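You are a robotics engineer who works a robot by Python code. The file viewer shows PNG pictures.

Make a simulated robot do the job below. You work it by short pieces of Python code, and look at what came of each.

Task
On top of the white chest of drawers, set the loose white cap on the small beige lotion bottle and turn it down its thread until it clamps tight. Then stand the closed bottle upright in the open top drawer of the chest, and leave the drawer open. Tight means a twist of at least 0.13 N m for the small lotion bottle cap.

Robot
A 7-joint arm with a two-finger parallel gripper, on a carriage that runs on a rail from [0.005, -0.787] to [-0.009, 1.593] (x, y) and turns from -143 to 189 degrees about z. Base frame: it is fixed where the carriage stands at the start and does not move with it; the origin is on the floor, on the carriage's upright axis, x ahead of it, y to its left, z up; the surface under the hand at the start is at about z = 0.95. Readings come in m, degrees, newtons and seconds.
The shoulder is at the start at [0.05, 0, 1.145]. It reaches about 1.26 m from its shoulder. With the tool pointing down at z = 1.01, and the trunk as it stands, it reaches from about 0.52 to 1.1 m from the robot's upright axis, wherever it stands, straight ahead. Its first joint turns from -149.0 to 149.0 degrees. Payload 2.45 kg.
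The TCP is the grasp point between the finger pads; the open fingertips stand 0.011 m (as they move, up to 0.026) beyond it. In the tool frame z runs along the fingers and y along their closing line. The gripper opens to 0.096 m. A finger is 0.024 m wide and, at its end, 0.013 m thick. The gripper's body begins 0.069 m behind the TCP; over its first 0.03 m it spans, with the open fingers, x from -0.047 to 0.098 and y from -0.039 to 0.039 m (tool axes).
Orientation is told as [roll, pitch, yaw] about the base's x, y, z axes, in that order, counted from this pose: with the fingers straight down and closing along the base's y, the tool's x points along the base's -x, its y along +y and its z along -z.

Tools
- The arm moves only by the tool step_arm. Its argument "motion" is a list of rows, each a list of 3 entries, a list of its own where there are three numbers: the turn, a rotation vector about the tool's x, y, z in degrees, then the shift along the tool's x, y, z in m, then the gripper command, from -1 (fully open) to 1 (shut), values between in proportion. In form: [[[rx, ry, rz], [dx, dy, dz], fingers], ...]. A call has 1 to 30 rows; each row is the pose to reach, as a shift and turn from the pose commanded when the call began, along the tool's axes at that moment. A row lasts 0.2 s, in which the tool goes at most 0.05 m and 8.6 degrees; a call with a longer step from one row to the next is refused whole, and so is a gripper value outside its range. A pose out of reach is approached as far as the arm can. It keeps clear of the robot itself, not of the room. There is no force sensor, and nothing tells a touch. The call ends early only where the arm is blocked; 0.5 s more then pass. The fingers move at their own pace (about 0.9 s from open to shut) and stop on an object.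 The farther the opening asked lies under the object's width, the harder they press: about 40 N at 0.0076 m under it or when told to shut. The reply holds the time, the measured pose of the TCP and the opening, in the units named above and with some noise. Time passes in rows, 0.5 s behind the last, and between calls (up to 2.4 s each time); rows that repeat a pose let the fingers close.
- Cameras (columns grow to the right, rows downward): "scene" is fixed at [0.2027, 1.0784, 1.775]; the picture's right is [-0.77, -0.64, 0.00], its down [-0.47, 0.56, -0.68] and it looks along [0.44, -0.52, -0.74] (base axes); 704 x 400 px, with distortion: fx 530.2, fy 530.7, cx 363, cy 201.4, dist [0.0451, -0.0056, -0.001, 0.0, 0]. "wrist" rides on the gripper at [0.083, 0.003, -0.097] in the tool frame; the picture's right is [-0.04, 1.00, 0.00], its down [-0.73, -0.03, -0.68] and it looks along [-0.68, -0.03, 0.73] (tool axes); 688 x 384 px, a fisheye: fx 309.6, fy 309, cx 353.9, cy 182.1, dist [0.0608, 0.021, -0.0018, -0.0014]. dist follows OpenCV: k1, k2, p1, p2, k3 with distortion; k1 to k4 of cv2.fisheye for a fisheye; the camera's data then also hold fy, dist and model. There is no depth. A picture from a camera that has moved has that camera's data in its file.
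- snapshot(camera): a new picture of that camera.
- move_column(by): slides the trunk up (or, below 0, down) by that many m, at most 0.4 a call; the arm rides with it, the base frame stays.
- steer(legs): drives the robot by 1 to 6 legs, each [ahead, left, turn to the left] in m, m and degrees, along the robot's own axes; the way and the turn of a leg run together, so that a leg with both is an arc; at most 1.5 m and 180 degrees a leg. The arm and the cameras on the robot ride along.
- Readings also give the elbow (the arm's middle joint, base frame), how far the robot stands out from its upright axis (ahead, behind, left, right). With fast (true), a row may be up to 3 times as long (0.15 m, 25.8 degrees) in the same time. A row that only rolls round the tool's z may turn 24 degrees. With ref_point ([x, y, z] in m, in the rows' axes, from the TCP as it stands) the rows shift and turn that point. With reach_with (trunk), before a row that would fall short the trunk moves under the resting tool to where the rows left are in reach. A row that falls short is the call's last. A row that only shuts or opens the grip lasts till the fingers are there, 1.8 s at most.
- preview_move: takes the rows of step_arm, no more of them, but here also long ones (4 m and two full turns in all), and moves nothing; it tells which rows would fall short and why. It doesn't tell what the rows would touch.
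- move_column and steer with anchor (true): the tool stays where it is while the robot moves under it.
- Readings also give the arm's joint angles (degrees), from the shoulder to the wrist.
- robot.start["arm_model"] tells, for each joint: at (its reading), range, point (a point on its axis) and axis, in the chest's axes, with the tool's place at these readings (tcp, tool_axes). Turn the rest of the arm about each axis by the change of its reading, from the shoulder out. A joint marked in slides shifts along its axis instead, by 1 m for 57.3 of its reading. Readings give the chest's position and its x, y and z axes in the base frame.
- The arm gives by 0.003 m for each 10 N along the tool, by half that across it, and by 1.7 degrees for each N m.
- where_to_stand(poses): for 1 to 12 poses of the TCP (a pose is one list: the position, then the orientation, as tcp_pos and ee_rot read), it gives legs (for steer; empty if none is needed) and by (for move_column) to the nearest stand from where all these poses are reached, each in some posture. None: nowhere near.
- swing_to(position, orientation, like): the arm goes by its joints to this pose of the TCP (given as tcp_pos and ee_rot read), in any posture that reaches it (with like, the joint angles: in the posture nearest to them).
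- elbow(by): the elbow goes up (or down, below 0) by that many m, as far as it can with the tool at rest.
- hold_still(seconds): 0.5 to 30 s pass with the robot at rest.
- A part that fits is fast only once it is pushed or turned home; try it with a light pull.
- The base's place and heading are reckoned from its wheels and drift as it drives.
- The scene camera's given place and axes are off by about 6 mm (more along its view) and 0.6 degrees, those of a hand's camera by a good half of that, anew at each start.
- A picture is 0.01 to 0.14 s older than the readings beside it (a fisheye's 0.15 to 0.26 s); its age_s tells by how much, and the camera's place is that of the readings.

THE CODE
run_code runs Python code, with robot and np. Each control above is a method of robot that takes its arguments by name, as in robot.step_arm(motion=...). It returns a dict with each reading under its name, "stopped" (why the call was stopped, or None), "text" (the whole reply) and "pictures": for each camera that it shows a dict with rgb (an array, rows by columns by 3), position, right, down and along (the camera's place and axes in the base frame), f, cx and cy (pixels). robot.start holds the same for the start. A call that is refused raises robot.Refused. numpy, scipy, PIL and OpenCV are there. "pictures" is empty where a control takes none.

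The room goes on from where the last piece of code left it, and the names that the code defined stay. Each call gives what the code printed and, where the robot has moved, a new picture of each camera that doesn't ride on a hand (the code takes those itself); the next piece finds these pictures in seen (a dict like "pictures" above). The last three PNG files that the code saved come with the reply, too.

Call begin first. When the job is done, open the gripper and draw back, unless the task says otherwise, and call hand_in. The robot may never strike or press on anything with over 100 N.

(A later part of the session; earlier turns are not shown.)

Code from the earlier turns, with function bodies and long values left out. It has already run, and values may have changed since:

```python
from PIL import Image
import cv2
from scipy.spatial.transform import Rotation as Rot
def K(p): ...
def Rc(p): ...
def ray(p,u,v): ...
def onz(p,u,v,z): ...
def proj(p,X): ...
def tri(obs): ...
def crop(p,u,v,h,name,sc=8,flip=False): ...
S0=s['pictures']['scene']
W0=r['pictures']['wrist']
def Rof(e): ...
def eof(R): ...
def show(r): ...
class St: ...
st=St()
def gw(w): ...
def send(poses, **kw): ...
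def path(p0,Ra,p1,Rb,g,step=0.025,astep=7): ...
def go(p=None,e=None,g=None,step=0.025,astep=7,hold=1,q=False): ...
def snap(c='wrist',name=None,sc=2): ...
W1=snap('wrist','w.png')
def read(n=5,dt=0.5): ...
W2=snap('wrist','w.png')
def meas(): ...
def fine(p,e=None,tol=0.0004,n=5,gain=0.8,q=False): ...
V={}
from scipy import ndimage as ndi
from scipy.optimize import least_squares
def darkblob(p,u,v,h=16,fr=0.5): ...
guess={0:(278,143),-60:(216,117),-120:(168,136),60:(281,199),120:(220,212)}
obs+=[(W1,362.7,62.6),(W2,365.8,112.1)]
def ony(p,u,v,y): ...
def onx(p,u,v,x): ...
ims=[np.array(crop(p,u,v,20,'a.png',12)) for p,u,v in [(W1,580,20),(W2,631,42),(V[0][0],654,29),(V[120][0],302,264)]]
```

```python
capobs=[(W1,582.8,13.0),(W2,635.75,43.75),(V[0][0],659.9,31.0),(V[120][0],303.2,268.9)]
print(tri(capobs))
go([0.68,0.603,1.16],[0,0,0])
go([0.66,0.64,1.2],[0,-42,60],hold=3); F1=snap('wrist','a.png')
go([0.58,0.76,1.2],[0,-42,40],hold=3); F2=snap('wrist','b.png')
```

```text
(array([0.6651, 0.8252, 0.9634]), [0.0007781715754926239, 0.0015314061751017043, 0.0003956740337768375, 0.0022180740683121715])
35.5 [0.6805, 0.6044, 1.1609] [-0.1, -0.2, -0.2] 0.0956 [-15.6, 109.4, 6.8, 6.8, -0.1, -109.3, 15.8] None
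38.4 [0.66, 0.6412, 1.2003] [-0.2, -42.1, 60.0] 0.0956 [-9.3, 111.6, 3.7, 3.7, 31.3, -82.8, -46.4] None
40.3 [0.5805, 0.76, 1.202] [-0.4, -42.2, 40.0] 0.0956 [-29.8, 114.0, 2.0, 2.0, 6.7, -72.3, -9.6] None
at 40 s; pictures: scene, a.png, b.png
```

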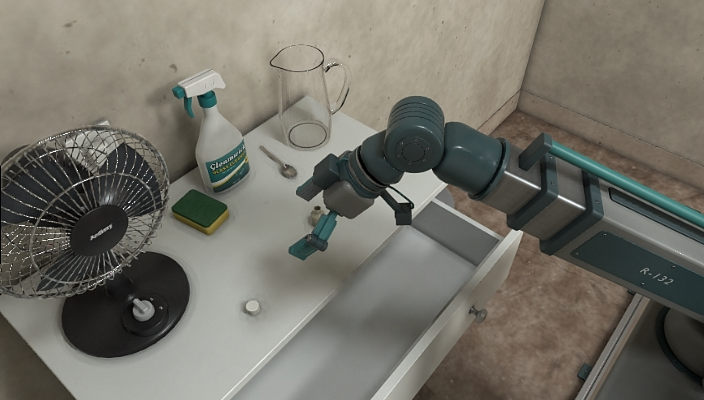

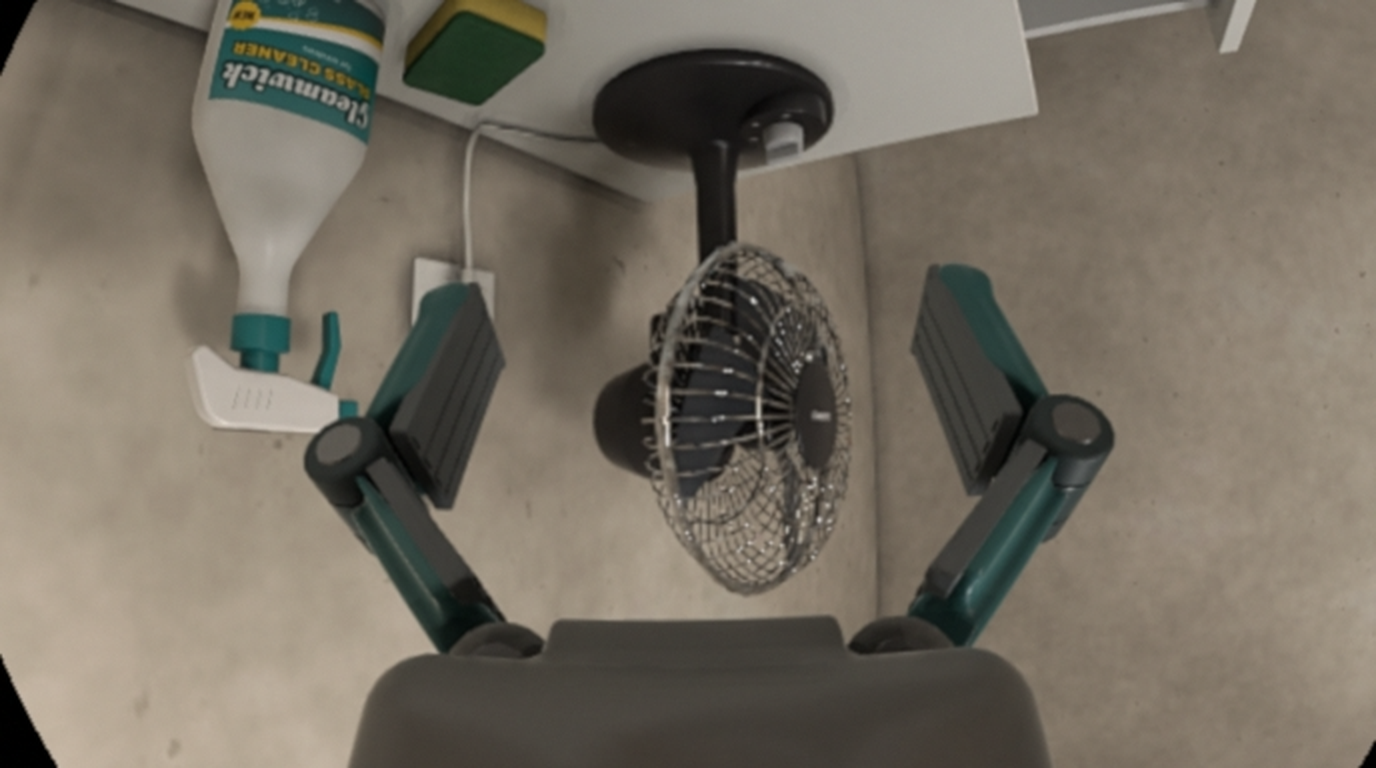

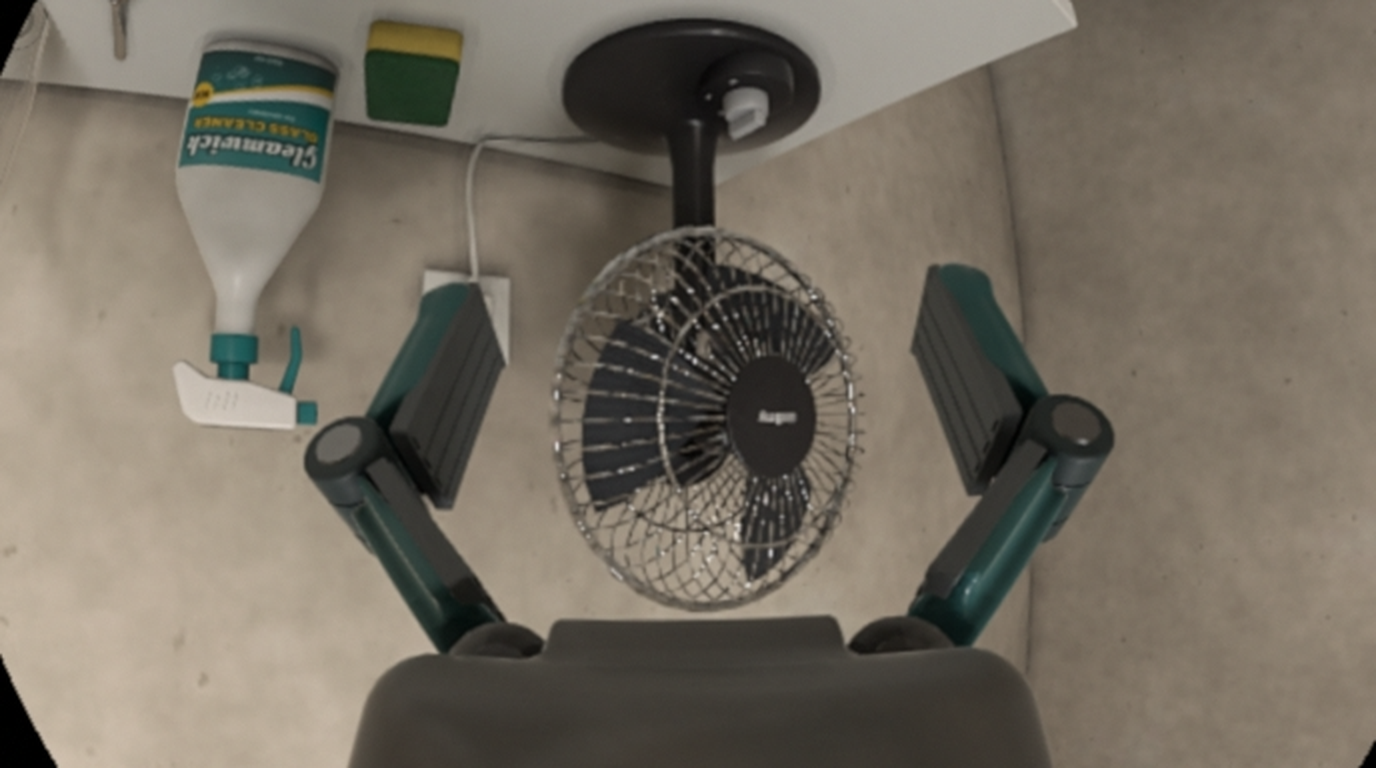

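```python
print('hub',tri([(F1,410.5,207.5),(F2,388.5,208),(S0,101.5,231.5)]))
print('bottom',tri([(F1,370,120.5),(F2,352,113)]))
print('top',tri([(F1,373,297),(F2,350,305)]))
print('near side',tri([(F1,331,208),(F2,278,208)]))
print('nozzle',tri([(F1,178,205),(F2,158,206)]))
print('far corner',tri([(F1,518,57),(F2,538,12.5)]))
go([0.62,0.72,1.16],[0,0,0])
go([0.645,0.79,1.06],[0,0,0],hold=3); C1=snap('wrist','w.png'); C1o=st.last
```

```text
hub (array([0.7619, 0.9569, 1.2167]), [0.0015547066094849992, 0.0030183124650289468, 0.004518070756541723])
bottom (array([0.8191, 0.9496, 1.0771]), [6.963655929305085e-05, 6.963655929283298e-05])
top (array([0.8149, 0.9356, 1.3478]), [0.0005044424508462872, 0.0005044424508460041])
near side (array([0.8123, 0.8325, 1.2132]), [0.0006560133305129819, 0.0006560133305125131])
nozzle (array([0.9445, 0.7069, 1.2088]), [0.0002013476202170344, 0.00020134762021679843])
far corner (array([0.5849, 1.1093, 0.9463]), [0.0007269853010781048, 0.00072698530107794])
42.7 [0.6215, 0.7191, 1.1604] [-0.1, 0.1, -0.3] 0.0956 [-27.0, 109.8, 6.5, 6.5, 0.0, -109.9, 27.3] None
44.4 [0.6462, 0.7904, 1.0605] [-0.1, 0.1, -0.2] 0.0956 [-31.2, 100.7, 7.3, 7.3, 0.0, -100.8, 31.4] None
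at 44 s; pictures: scene, w.png
```

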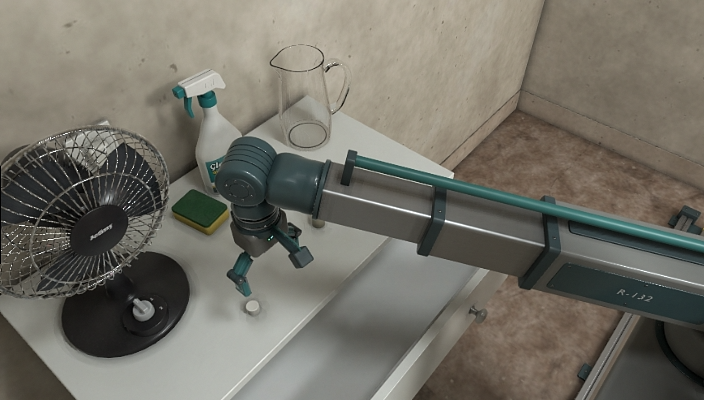

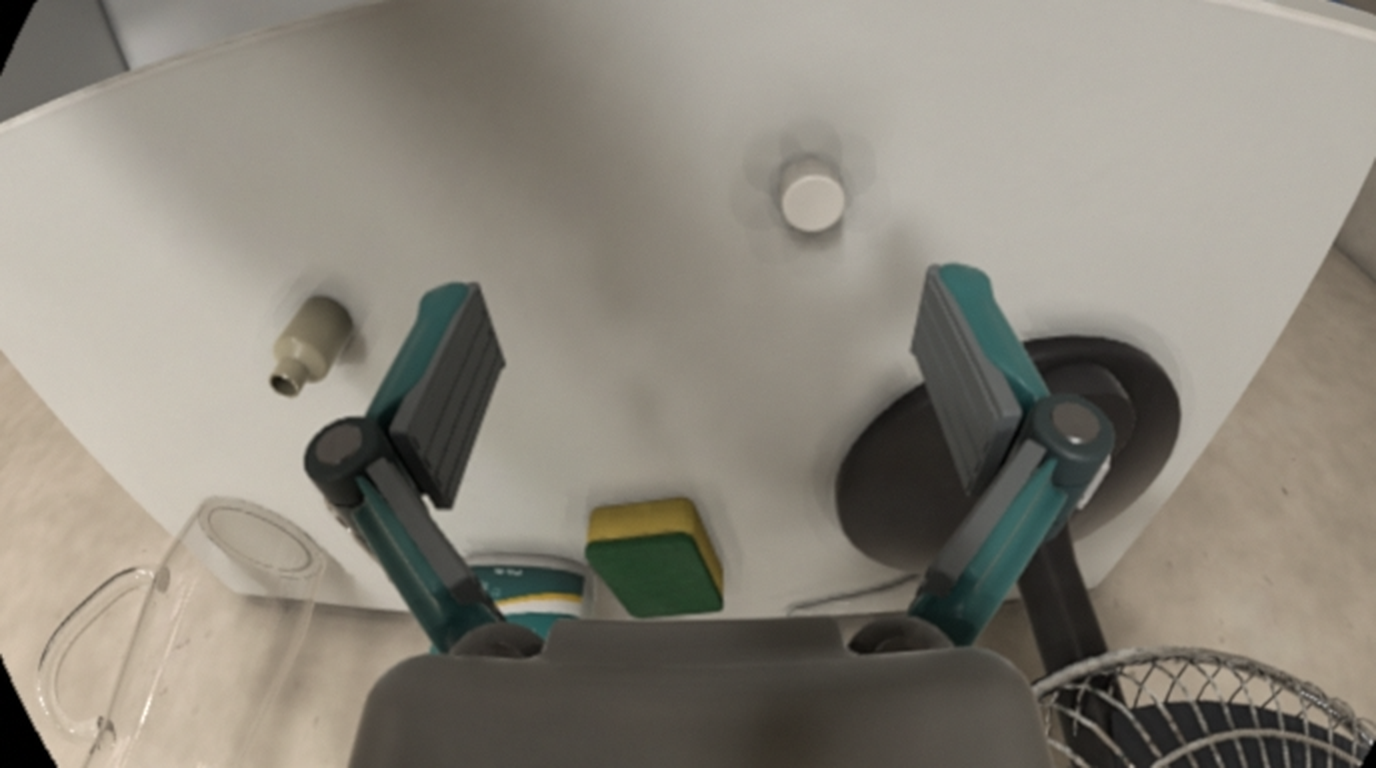

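```python
Cv={}
for yaw in [0,-80,70]:
    o=go([0.665,0.825,1.01],[0,0,yaw],astep=8,hold=3); Cv[yaw]=(snap('wrist'),o)
go([0.665,0.825,1.01],[0,0,0],astep=8)
ims=[np.array(crop(p,354,110,45,'a.png',7)) for p,o in Cv.values()]
Image.fromarray(np.hstack(ims)).save('a.png')
Image.fromarray(np.hstack([np.array(crop(C1,406,100,30,'b.png',12)),np.array(crop(C1,155,175,30,'b.png',12))])).save('b.png')
```

```text
45.7 [0.6664, 0.8247, 1.0098] [-0.1, 0.1, -0.2] 0.0956 [-32.7, 96.4, 8.0, 8.0, 0.0, -96.5, 33.0] None
48.4 [0.6666, 0.8238, 1.0103] [-0.2, 0.1, -80.3] 0.0956 [-32.7, 96.3, 8.1, 8.1, 0.1, -96.4, 113.1] None
52.9 [0.6662, 0.8237, 1.0105] [0.0, 0.0, 69.9] 0.0956 [-32.8, 96.3, 8.0, 8.0, 0.0, -96.4, -37.1] None
55.3 [0.6662, 0.8237, 1.0107] [0.0, 0.0, -0.2] 0.0956 [-32.8, 96.4, 8.0, 8.0, -0.1, -96.4, 33.0] None
at 55 s; pictures: scene, a.png, b.png
```

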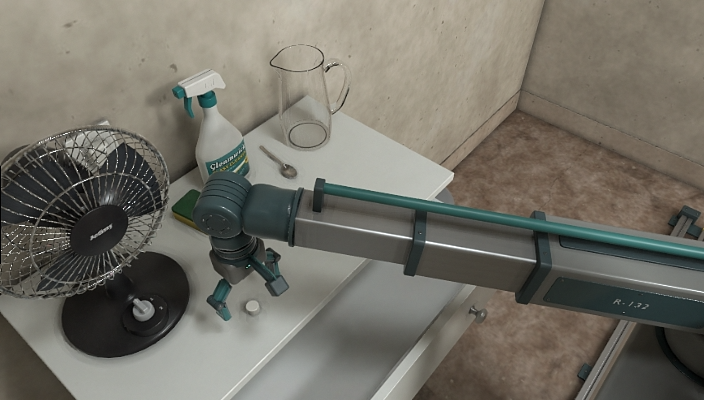

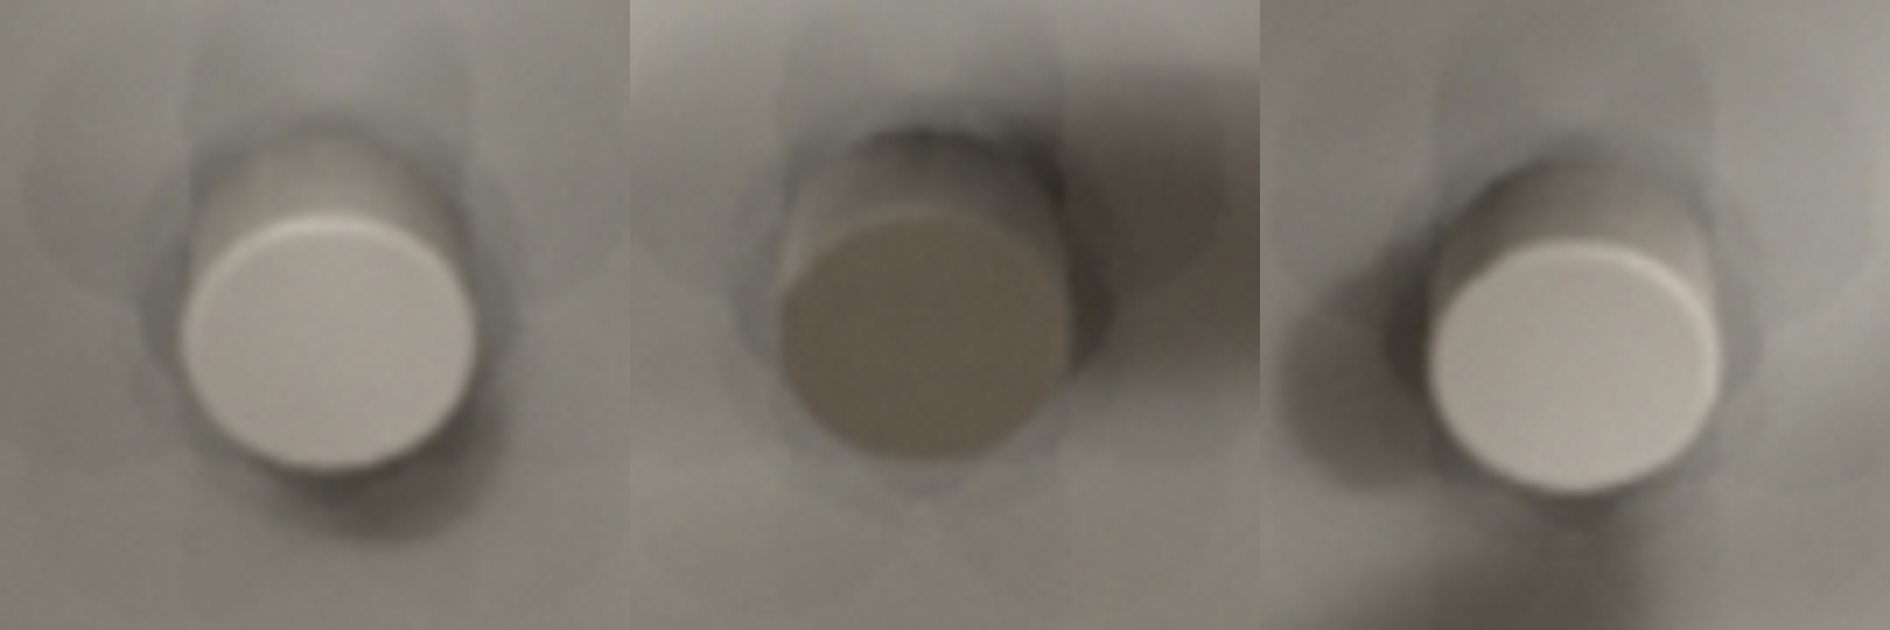

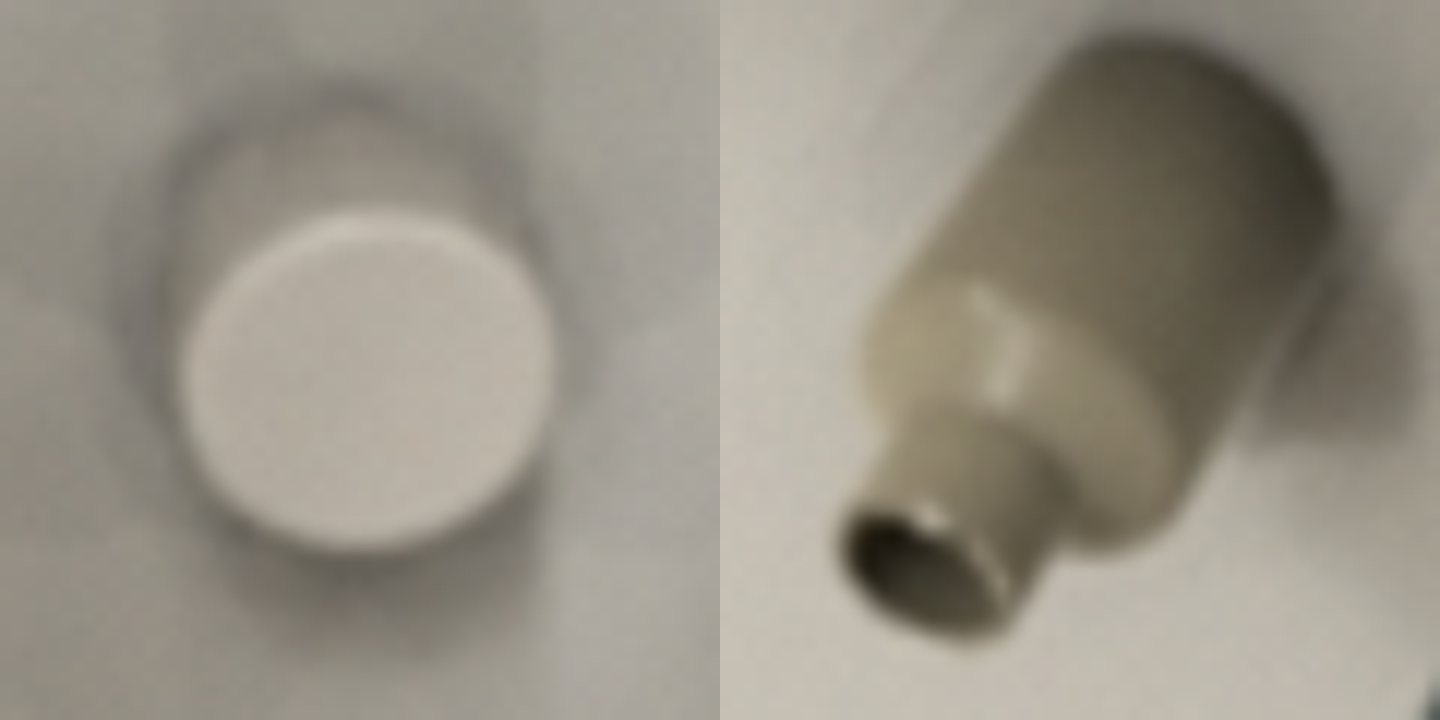

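```python
capobs2=capobs+[(Cv[0][0],355.5,113.5),(Cv[-80][0],350.8,112.5),(Cv[70][0],353.5,116.9),(C1,406.2,101.25)]
mobs=obs+[(C1,141.8,192.4)]
def corr(p,x=None):
    x=CAL if x is None else x
    R=Rc(p); q=dict(p); q['position']=np.array(p['position'])+R@x[:3]; R2=R@Rot.from_rotvec(x[3:6]).as_matrix()
    q['right'],q['down'],q['along']=R2.T; return q
def res(x):
    e=[]
    for ob,X in [(capobs2,x[6:9]),(mobs,x[9:12])]:
        for p,u,v in ob: e+=list((proj(corr(p,x),X)[0]-[u,v])/0.5)
    e+=list(x[:3]/0.004)+list(x[3:6]/np.radians(0.4))
    return np.array(e)
f=least_squares(res,np.r_[np.zeros(6),0.665,0.825,0.963,0.7145,0.608,0.998],x_scale=0.001)
CAL=f.x[:6]; print(f.x[:3],np.degrees(f.x[3:6]),f.x[6:9],f.x[9:]); print(f.fun*0.5)
print(np.sqrt(np.diag(np.linalg.inv(f.jac.T@f.jac))))
CAP=f.x[6:9].copy(); MOUTH=f.x[9:].copy()
p=corr(Cv[0][0])
a=onz(p,309+183/7-.5,113.5,CAP[2]);b=onz(p,309+476/7-.5,113.5,CAP[2]);print('cap dia',np.linalg.norm(a-b)); rc=np.linalg.norm(a-b)/2
p=corr(Cv[-80][0]); o,d=ray(p,350.8,65+132/7-.5)
t=(np.linalg.norm((CAP-o)[:2])-rc)/np.linalg.norm(d[:2]); print('cap bottom',o+d*t)
def circ(c,r,z,n=60):
    a=np.linspace(0,2*np.pi,n); return np.c_[c[0]+r*np.cos(a),c[1]+r*np.sin(a),np.full(n,z)]
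def overlay(p,u,v,h,sc,curves,c=True):
    im=np.array(crop(p,u,v,h,'tmp.jpg',sc)).copy(); q=corr(p) if c else p
    for X in curves:
        for a in (proj(q,X)-[int(u-h),int(v-h)]+.5)*sc: cv2.circle(im,(int(a[0]),int(a[1])),1,(255,0,0),-1)
    return im
cur=[circ(MOUTH,0.007,MOUTH[2]),circ(MOUTH,0.007,MOUTH[2]-0.011),circ(MOUTH,0.014,MOUTH[2]-0.017),circ(MOUTH,0.014,0.948)]
Image.fromarray(np.hstack([overlay(C1,155,175,30,14,cur),overlay(V[120][0],351,95,35,12,cur)])).save('a.png')
```

```text
[ 0.0012 -0.0019 -0.0011] [-0.3071 -0.0753  0.4431] [0.6659 0.8283 0.9619] [0.7143 0.6087 0.9949]
[-0.5271  0.1962  0.7699  0.7011 -0.5559 -0.1652  0.0926 -1.4628  0.3195
  0.8083 -1.4122  0.3306 -0.2731 -0.4402  1.3617  0.0584 -0.1164 -0.5807
 -0.928   1.6643 -0.6833 -2.4665  0.4523 -1.0371  0.9309 -0.2141 -0.2679
  1.0029  1.3035  0.858  -0.3227  1.023   0.1495 -0.2419 -0.1314 -0.3839
 -0.0941  0.5538]
[0.0003 0.0027 0.0029 0.002  0.0016 0.0011 0.0002 0.0002 0.004  0.0001
 0.0001 0.004 ]
cap dia 0.022526386449048672
cap bottom [0.6652 0.8395 0.9491]
at 55 s; pictures: a.png
```

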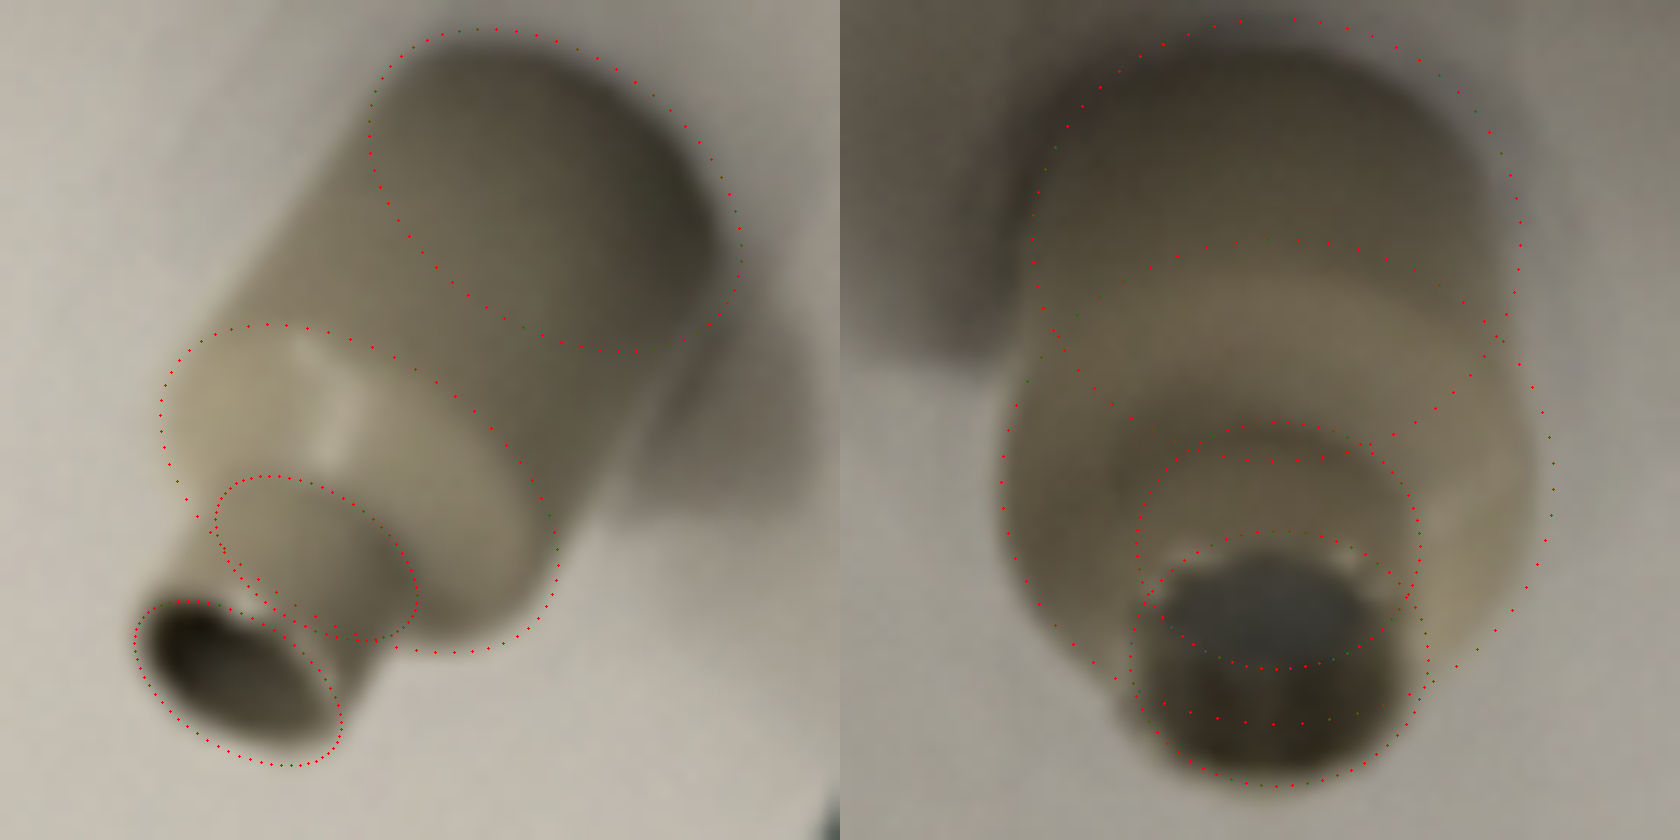

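```python
go([0.665,0.76,1.01],[0,0,0],g=gw(0.022),hold=4)
go([0.665,0.76,0.988],step=0.01,hold=2)
T0=snap('wrist','w.png')
log=[]
for z in np.arange(0.986,0.9655,-0.0015):
    o=go([0.665,0.76,z],hold=1,q=True); d=o['tcp_pos'][2]-z; log.append((z,o['tcp_pos'][2])); print(round(z,4),o['tcp_pos'],round(d,4),o['ee_rot'],o['grip_width'])
    if d>0.0035: break
T1=snap('wrist','a.png')
go([0.665,0.76,0.995],step=0.01)
```

```text
56.7 [0.6648, 0.7592, 1.0125] [0.1, 0.0, -0.2] 0.0214 [-28.2, 96.7, 7.1, 7.1, 0.0, -96.8, 28.4] None
57.8 [0.666, 0.7596, 0.9889] [0.1, 0.0, -0.3] 0.0214 [-28.3, 94.9, 7.0, 7.0, 0.0, -94.9, 28.5] None
0.986 [0.6654, 0.7601, 0.9869] 0.0009 [0.1, 0.0, -0.3] 0.0214
0.9845 [0.6652, 0.7604, 0.9852] 0.0007 [0.1, 0.0, -0.3] 0.0214
0.983 [0.6658, 0.7587, 0.9844] 0.0014 [0.1, 0.0, -0.3] 0.0214
0.9815 [0.6658, 0.7594, 0.9826] 0.0011 [0.1, 0.0, -0.3] 0.0214
0.98 [0.6656, 0.7614, 0.9799] -0.0001 [0.1, 0.0, -0.3] 0.0214
0.9785 [0.6656, 0.7604, 0.9792] 0.0007 [0.1, 0.0, -0.3] 0.0214
0.977 [0.6648, 0.7607, 0.9797] 0.0027 [0.1, 0.0, -0.3] 0.0214
0.9755 [0.6667, 0.76, 0.9765] 0.001 [0.1, 0.0, -0.3] 0.0214
0.974 [0.6667, 0.7599, 0.9765] 0.0025 [0.1, 0.0, -0.3] 0.0214
0.9725 [0.6666, 0.7599, 0.9764] 0.0039 [0.1, -0.1, -0.3] 0.0214
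64.6 [0.6642, 0.7596, 0.9952] [0.1, 0.0, -0.3] 0.0214 [-28.3, 95.5, 7.0, 7.0, 0.0, -95.5, 28.5] None
at 65 s; pictures: scene, w.png, a.png
```

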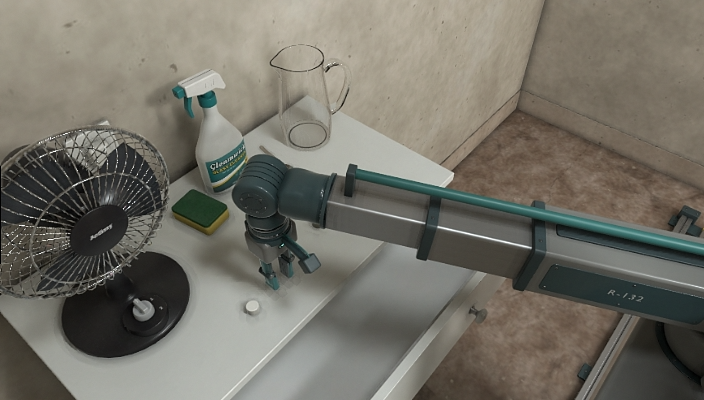

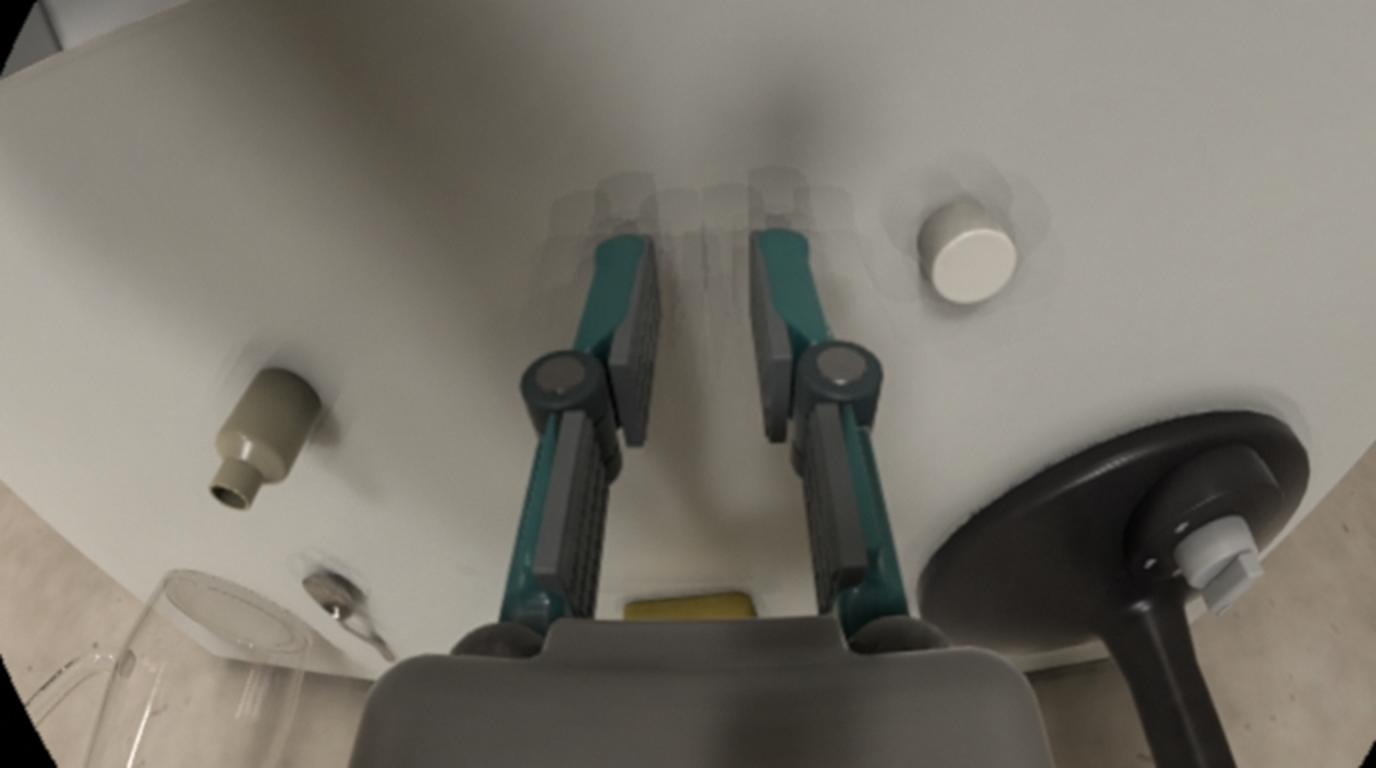

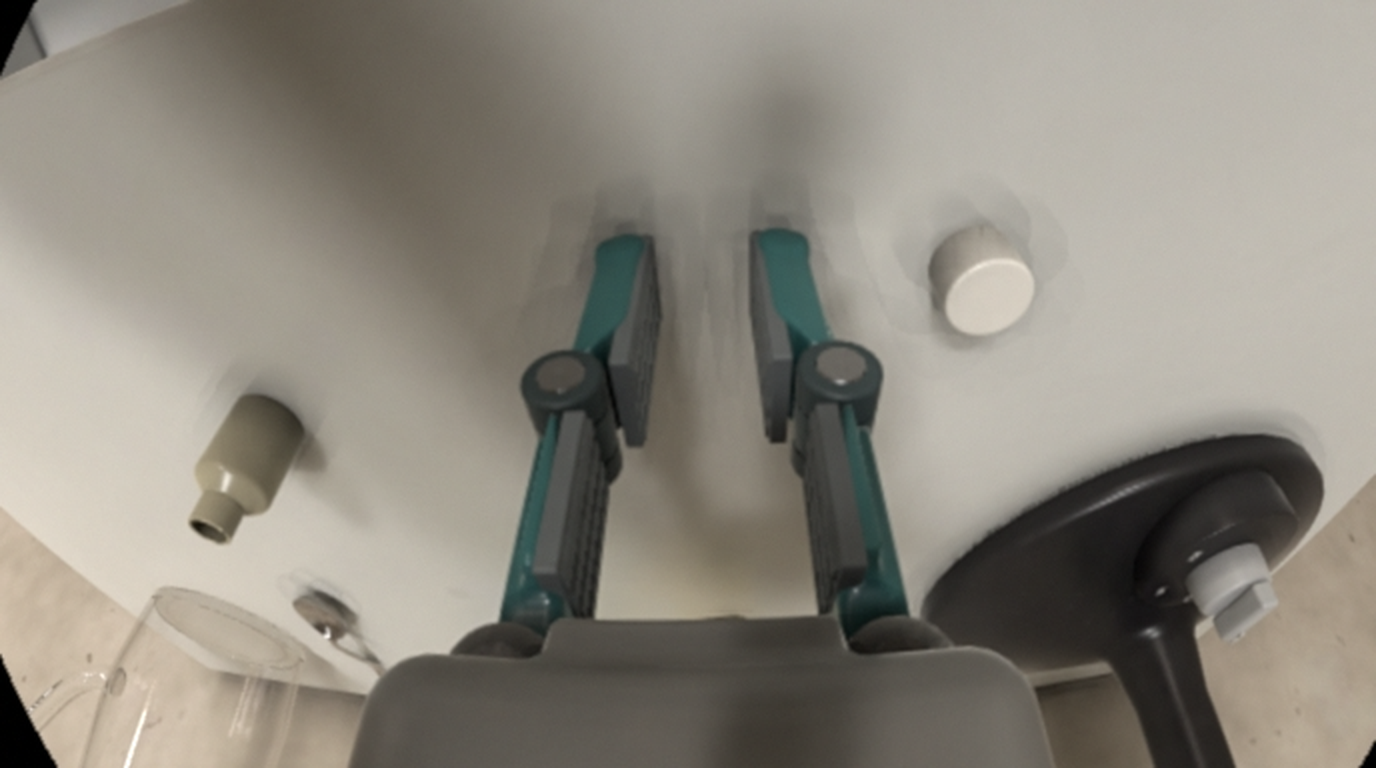

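```python
ZT=0.9765
go([0.666,0.79,1.01],[0,0,0],g=gw(0.05))
go([CAP[0],CAP[1],1.005],[0,0,90],astep=8)
go([CAP[0],CAP[1],ZT+0.0025],step=0.008)
fine([CAP[0],CAP[1],ZT+0.0025],n=8)
A=snap('wrist','w.png')
```

```text
65.5 [0.6675, 0.7902, 1.0097] [0.0, 0.0, -0.3] 0.0494 [-30.4, 96.5, 7.5, 7.5, 0.0, -96.5, 30.6] None
68.5 [0.6675, 0.8281, 1.0054] [0.0, 0.1, 90.1] 0.0494 [-33.0, 95.9, 8.1, 8.1, -0.1, -96.0, -57.0] None
69.7 [0.667, 0.829, 0.9812] [0.0, 0.1, 90.0] 0.0494 [-33.0, 94.0, 8.0, 8.0, -0.1, -94.1, -56.9] None
fine 7 [0.666, 0.8289, 0.9794] [0.0, 0.1, 90.0] cmd [0.6646 0.8285 0.9786]
at 74 s; pictures: scene, w.png
```

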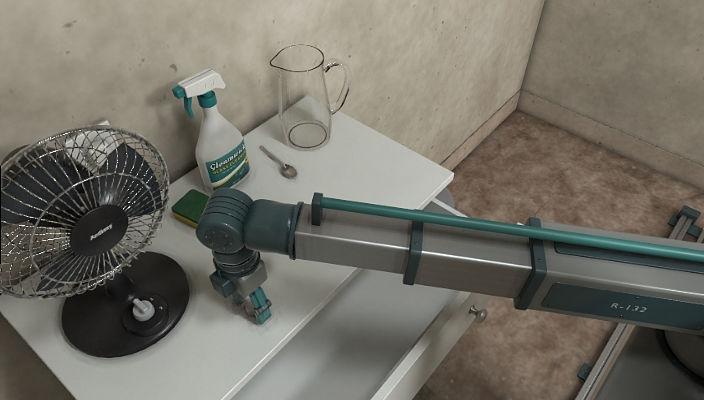

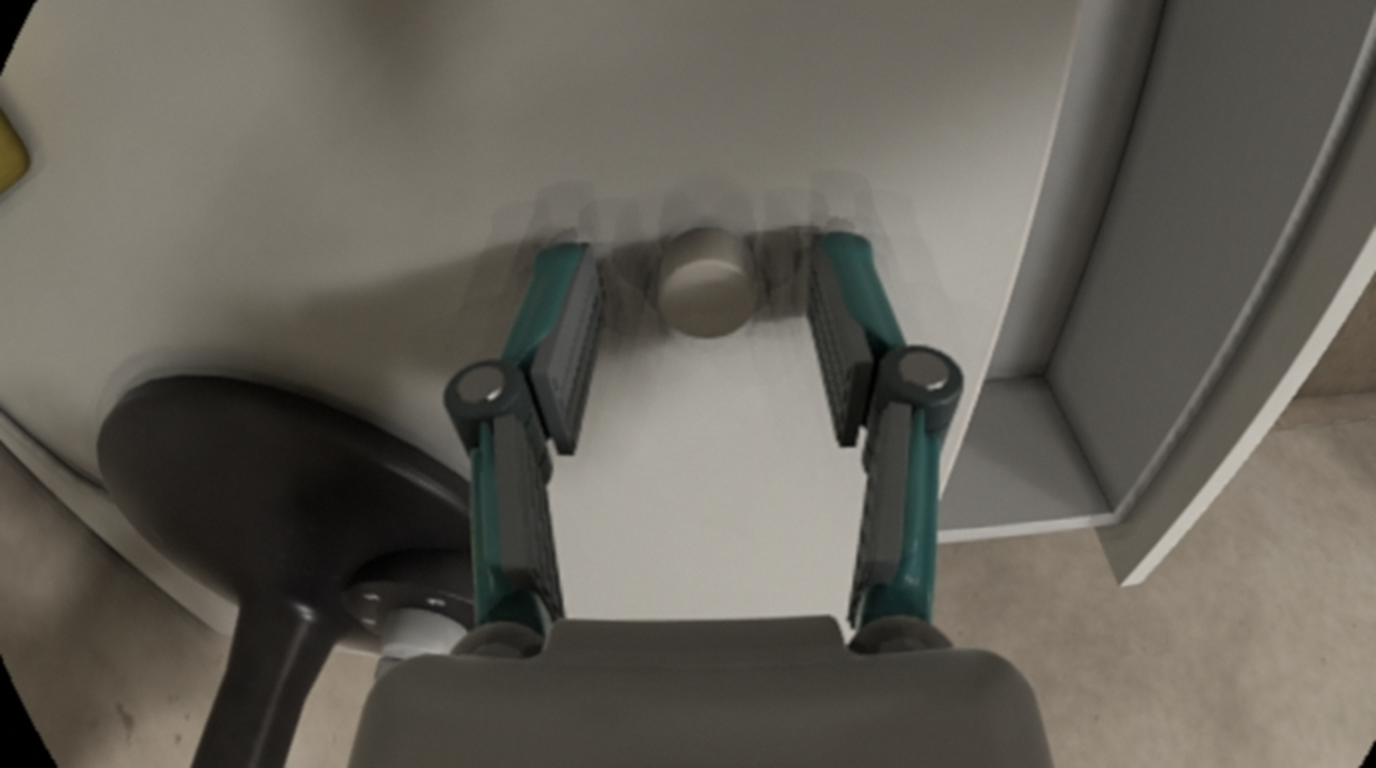

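```python
def grip(w,n=3,steps=1,w0=None):
    g=gw(w) if w is not None else 1.
    rows=[(st.p,st.R,gg) for gg in np.linspace(st.g,g,steps+1)[1:]]+[(st.p,st.R,g)]*n
    o=send(rows); print('grip',o['clock'],o['tcp_pos'],o['ee_rot'],o['grip_width']); return o
def hpyaw(p):
    r_=np.array(p['right']); return np.degrees(np.arctan2(r_[1],r_[0]))-87.76
print(hpyaw(A))
grip(0.018,steps=5); A2=snap('wrist'); print(hpyaw(A2)); pa=meas()[0]
grip(0.045,steps=3); A3=snap('wrist'); print(hpyaw(A3))
go([st.p[0],st.p[1],st.p[2]+0.002],[0,0,0],astep=8)
fine([pa[0],CAP[1],ZT+0.002],n=10)
A4=snap('wrist')
Image.fromarray(np.hstack([np.array(crop(p,353,145,50,'a.png',6)) for p in [A2,A3,A4]])).save('a.png')
```

```text
89.91893357976109
grip 76.7 [0.666, 0.829, 0.9793] [0.0, 0.1, 90.0] 0.0221
89.91320884276085
grip 78.7 [0.666, 0.829, 0.9794] [0.0, 0.1, 90.0] 0.0455
89.91320884276085
81.7 [0.6632, 0.8276, 0.9823] [-0.1, 0.1, -0.4] 0.0455 [-33.0, 94.1, 8.0, 8.0, -0.1, -94.3, 33.3] None
fine 9 [0.666, 0.8285, 0.9792] [-0.1, 0.1, -0.3] cmd [0.6653 0.8281 0.9794]
at 87 s; pictures: scene, a.png
```

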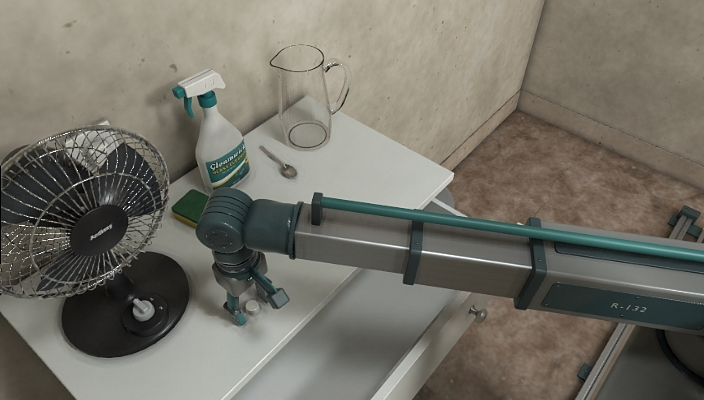

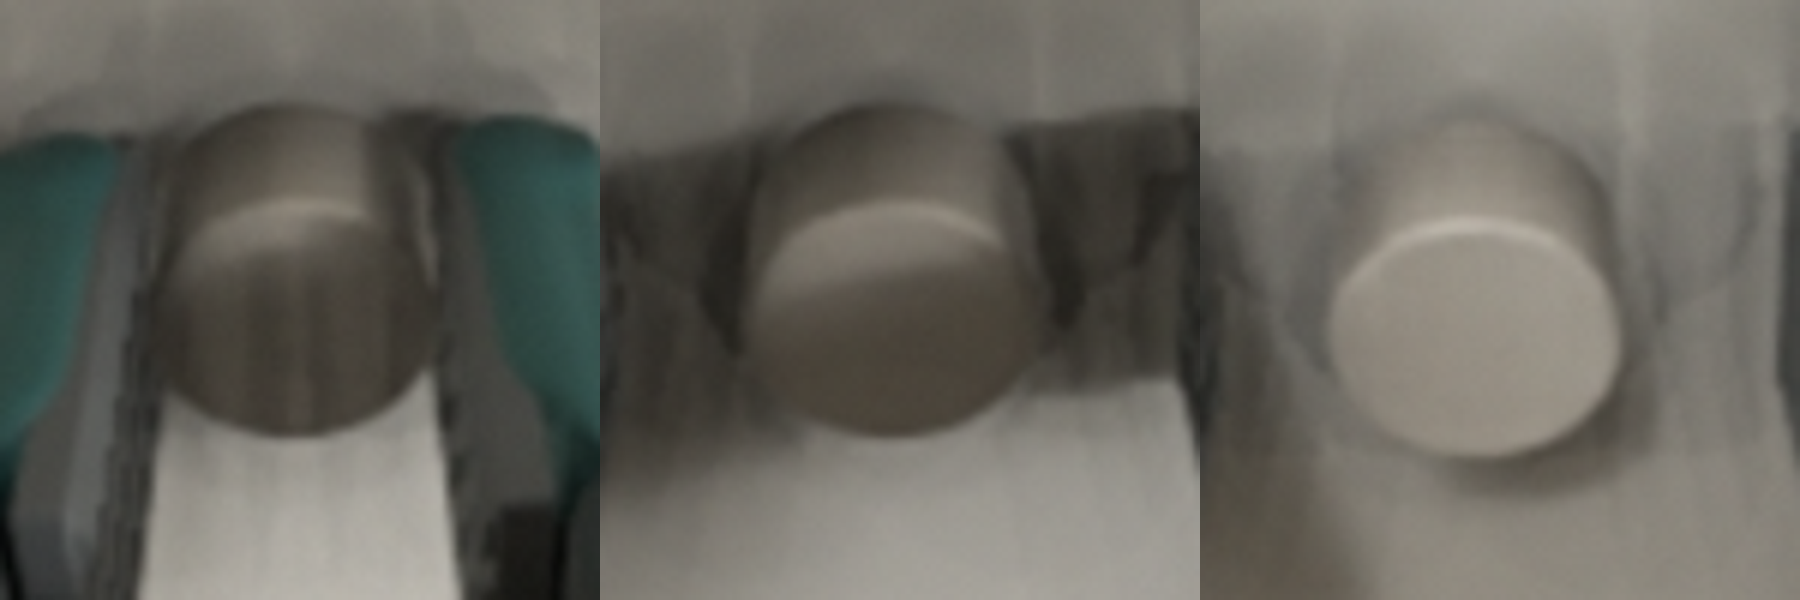

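```python
grip(0.019,steps=5); grip(0.012,steps=2); G0=snap('wrist'); ZG=meas()[0][2]
go([st.p[0],st.p[1],1.05],step=0.015); G1=snap('wrist')
go([MOUTH[0],MOUTH[1],1.05],step=0.03)
ZM=ZG+0.0458   # TCP z at which the cap's lower rim is level with the mouth
go([MOUTH[0],MOUTH[1],ZM+0.008],step=0.008); fine([MOUTH[0],MOUTH[1],ZM+0.008],n=8)
H0=snap('wrist','w.png')
Image.fromarray(np.hstack([np.array(crop(p,353,130,60,'a.png',5)) for p in [G0,G1,H0]])).save('a.png')
```

```text
grip 89.1 [0.6661, 0.8274, 0.9799] [-0.1, 0.1, -0.3] 0.0226
grip 90.5 [0.6662, 0.8274, 0.98] [-0.1, 0.1, -0.3] 0.0226
92.0 [0.6649, 0.8294, 1.051] [-0.1, 0.1, -0.3] 0.0226 [-33.0, 99.4, 8.3, 8.3, -0.1, -99.6, 33.2] None
94.1 [0.7158, 0.6093, 1.0512] [-0.1, 0.0, 0.0] 0.0226 [-15.3, 100.1, 7.0, 7.0, 0.0, -100.2, 15.5] None
95.2 [0.7149, 0.6079, 1.0344] [-0.1, 0.0, -0.1] 0.0226 [-15.2, 98.7, 6.9, 6.9, -0.1, -98.9, 15.5] None
fine 7 [0.7159, 0.6075, 1.0324] [-0.1, 0.0, -0.1] cmd [0.7143 0.6085 1.0323]
at 100 s; pictures: scene, w.png, a.png
```

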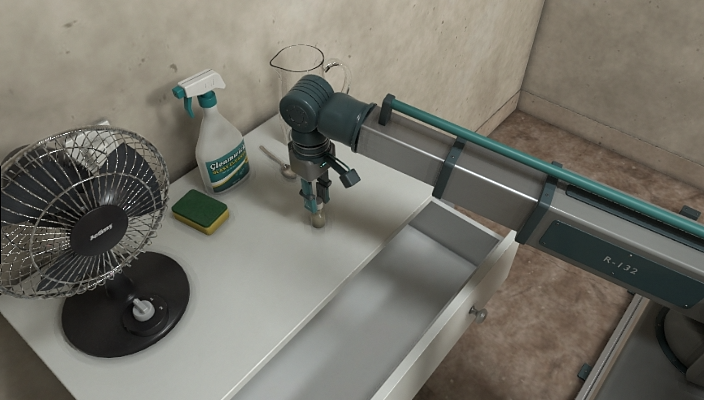

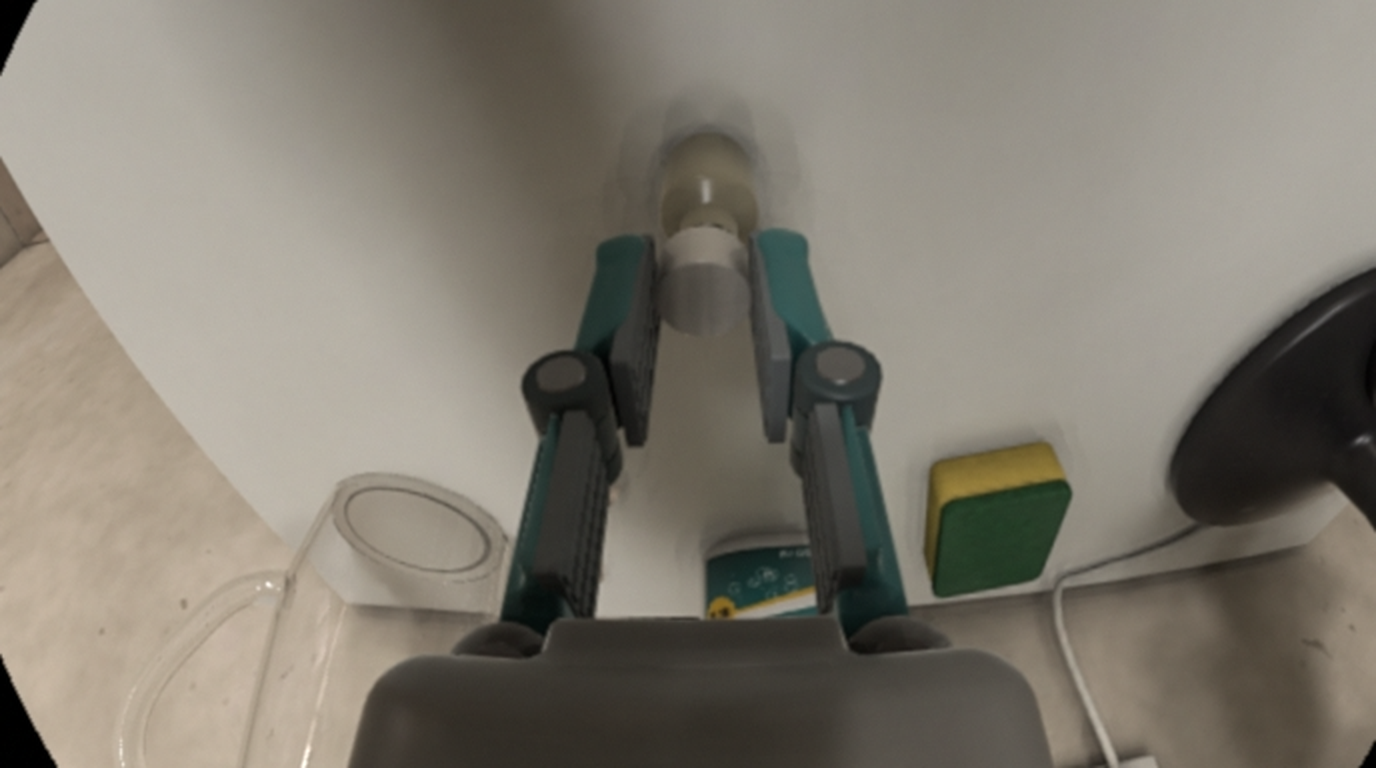

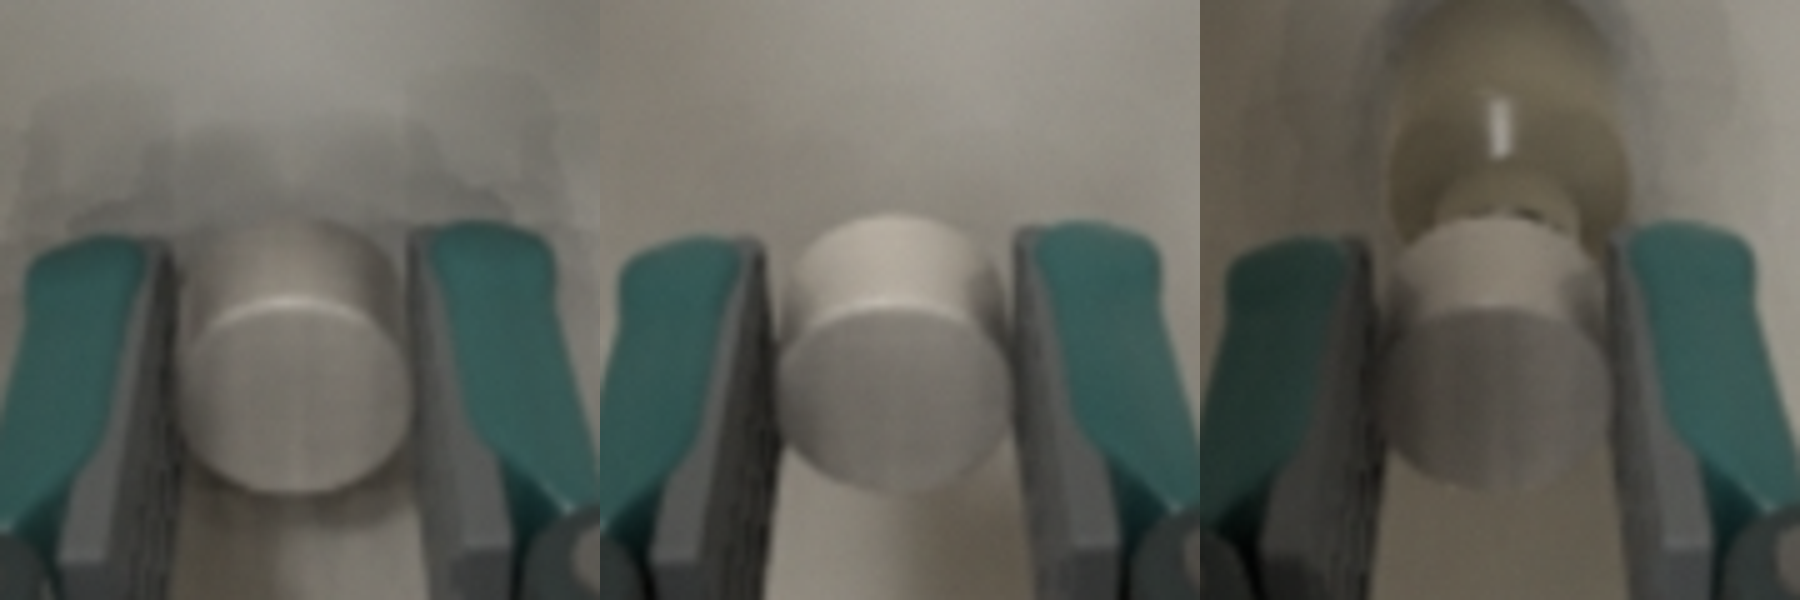

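```python
def snapavg(n=3):
    ps=[snap('wrist') for i in range(n)]; p=dict(ps[-1]); p['rgb']=np.mean([q['rgb'] for q in ps],0).round().astype(np.uint8); p['tcp']=meas()[0]; p['e']=st.last['ee_rot']; return p
def enh(im):
    a=im.astype(float); lo,hi=np.percentile(a,1),np.percentile(a,99); a=(a-lo)/(hi-lo)*255; m=a.mean(2,keepdims=True); return np.clip(m+(a-m)*1.8,0,255).astype(np.uint8)
def ov(p,u,v,h,sc,curves):
    im=enh(np.array(crop(p,u,v,h,'tmp.jpg',sc))).copy(); q=corr(p)
    for X in curves:
        for a in (proj(q,X)-[int(u-h),int(v-h)]+.5)*sc: cv2.circle(im,(int(a[0]),int(a[1])),1,(255,0,0),-1)
    return im
def bcur(c): return [circ(c,0.0075,0.9952,30),circ(c,0.0075,0.9842,30),circ(c,0.0135,0.9785,40),circ(c,0.0135,0.9505,40)]
robot.hold_still(seconds=0.5); st.last=robot.hold_still(seconds=0.5)
Hs={0:snapavg()}
for yaw in [90,175]:
    go([0.7140,0.6087,ZM+0.008],[0,0,yaw],astep=8,hold=3); st.last=robot.hold_still(seconds=0.5); Hs[yaw]=snapavg()
for y,p in Hs.items(): print(y,p['tcp'],p['e'])
Image.fromarray(np.hstack([ov(p,353,100,40,8,bcur(p['tcp'])) for p in Hs.values()])).save('a.png')
```

```text
103.6 [0.7145, 0.6091, 1.0338] [-0.1, 0.0, 90.1] 0.0226 [-15.3, 98.7, 6.9, 6.9, -0.1, -98.6, -74.7] None
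107.0 [0.7144, 0.6101, 1.0349] [0.1, 0.1, 174.9] 0.0226 [-15.3, 98.7, 6.9, 6.9, -0.1, -98.7, -159.5] None
0 [0.7158 0.6075 1.0323] [-0.1, 0.0, -0.1]
90 [0.7145 0.6091 1.0338] [-0.1, 0.0, 90.0]
175 [0.7145 0.6101 1.0349] [0.1, 0.1, 174.7]
at 108 s; pictures: scene, a.png
```

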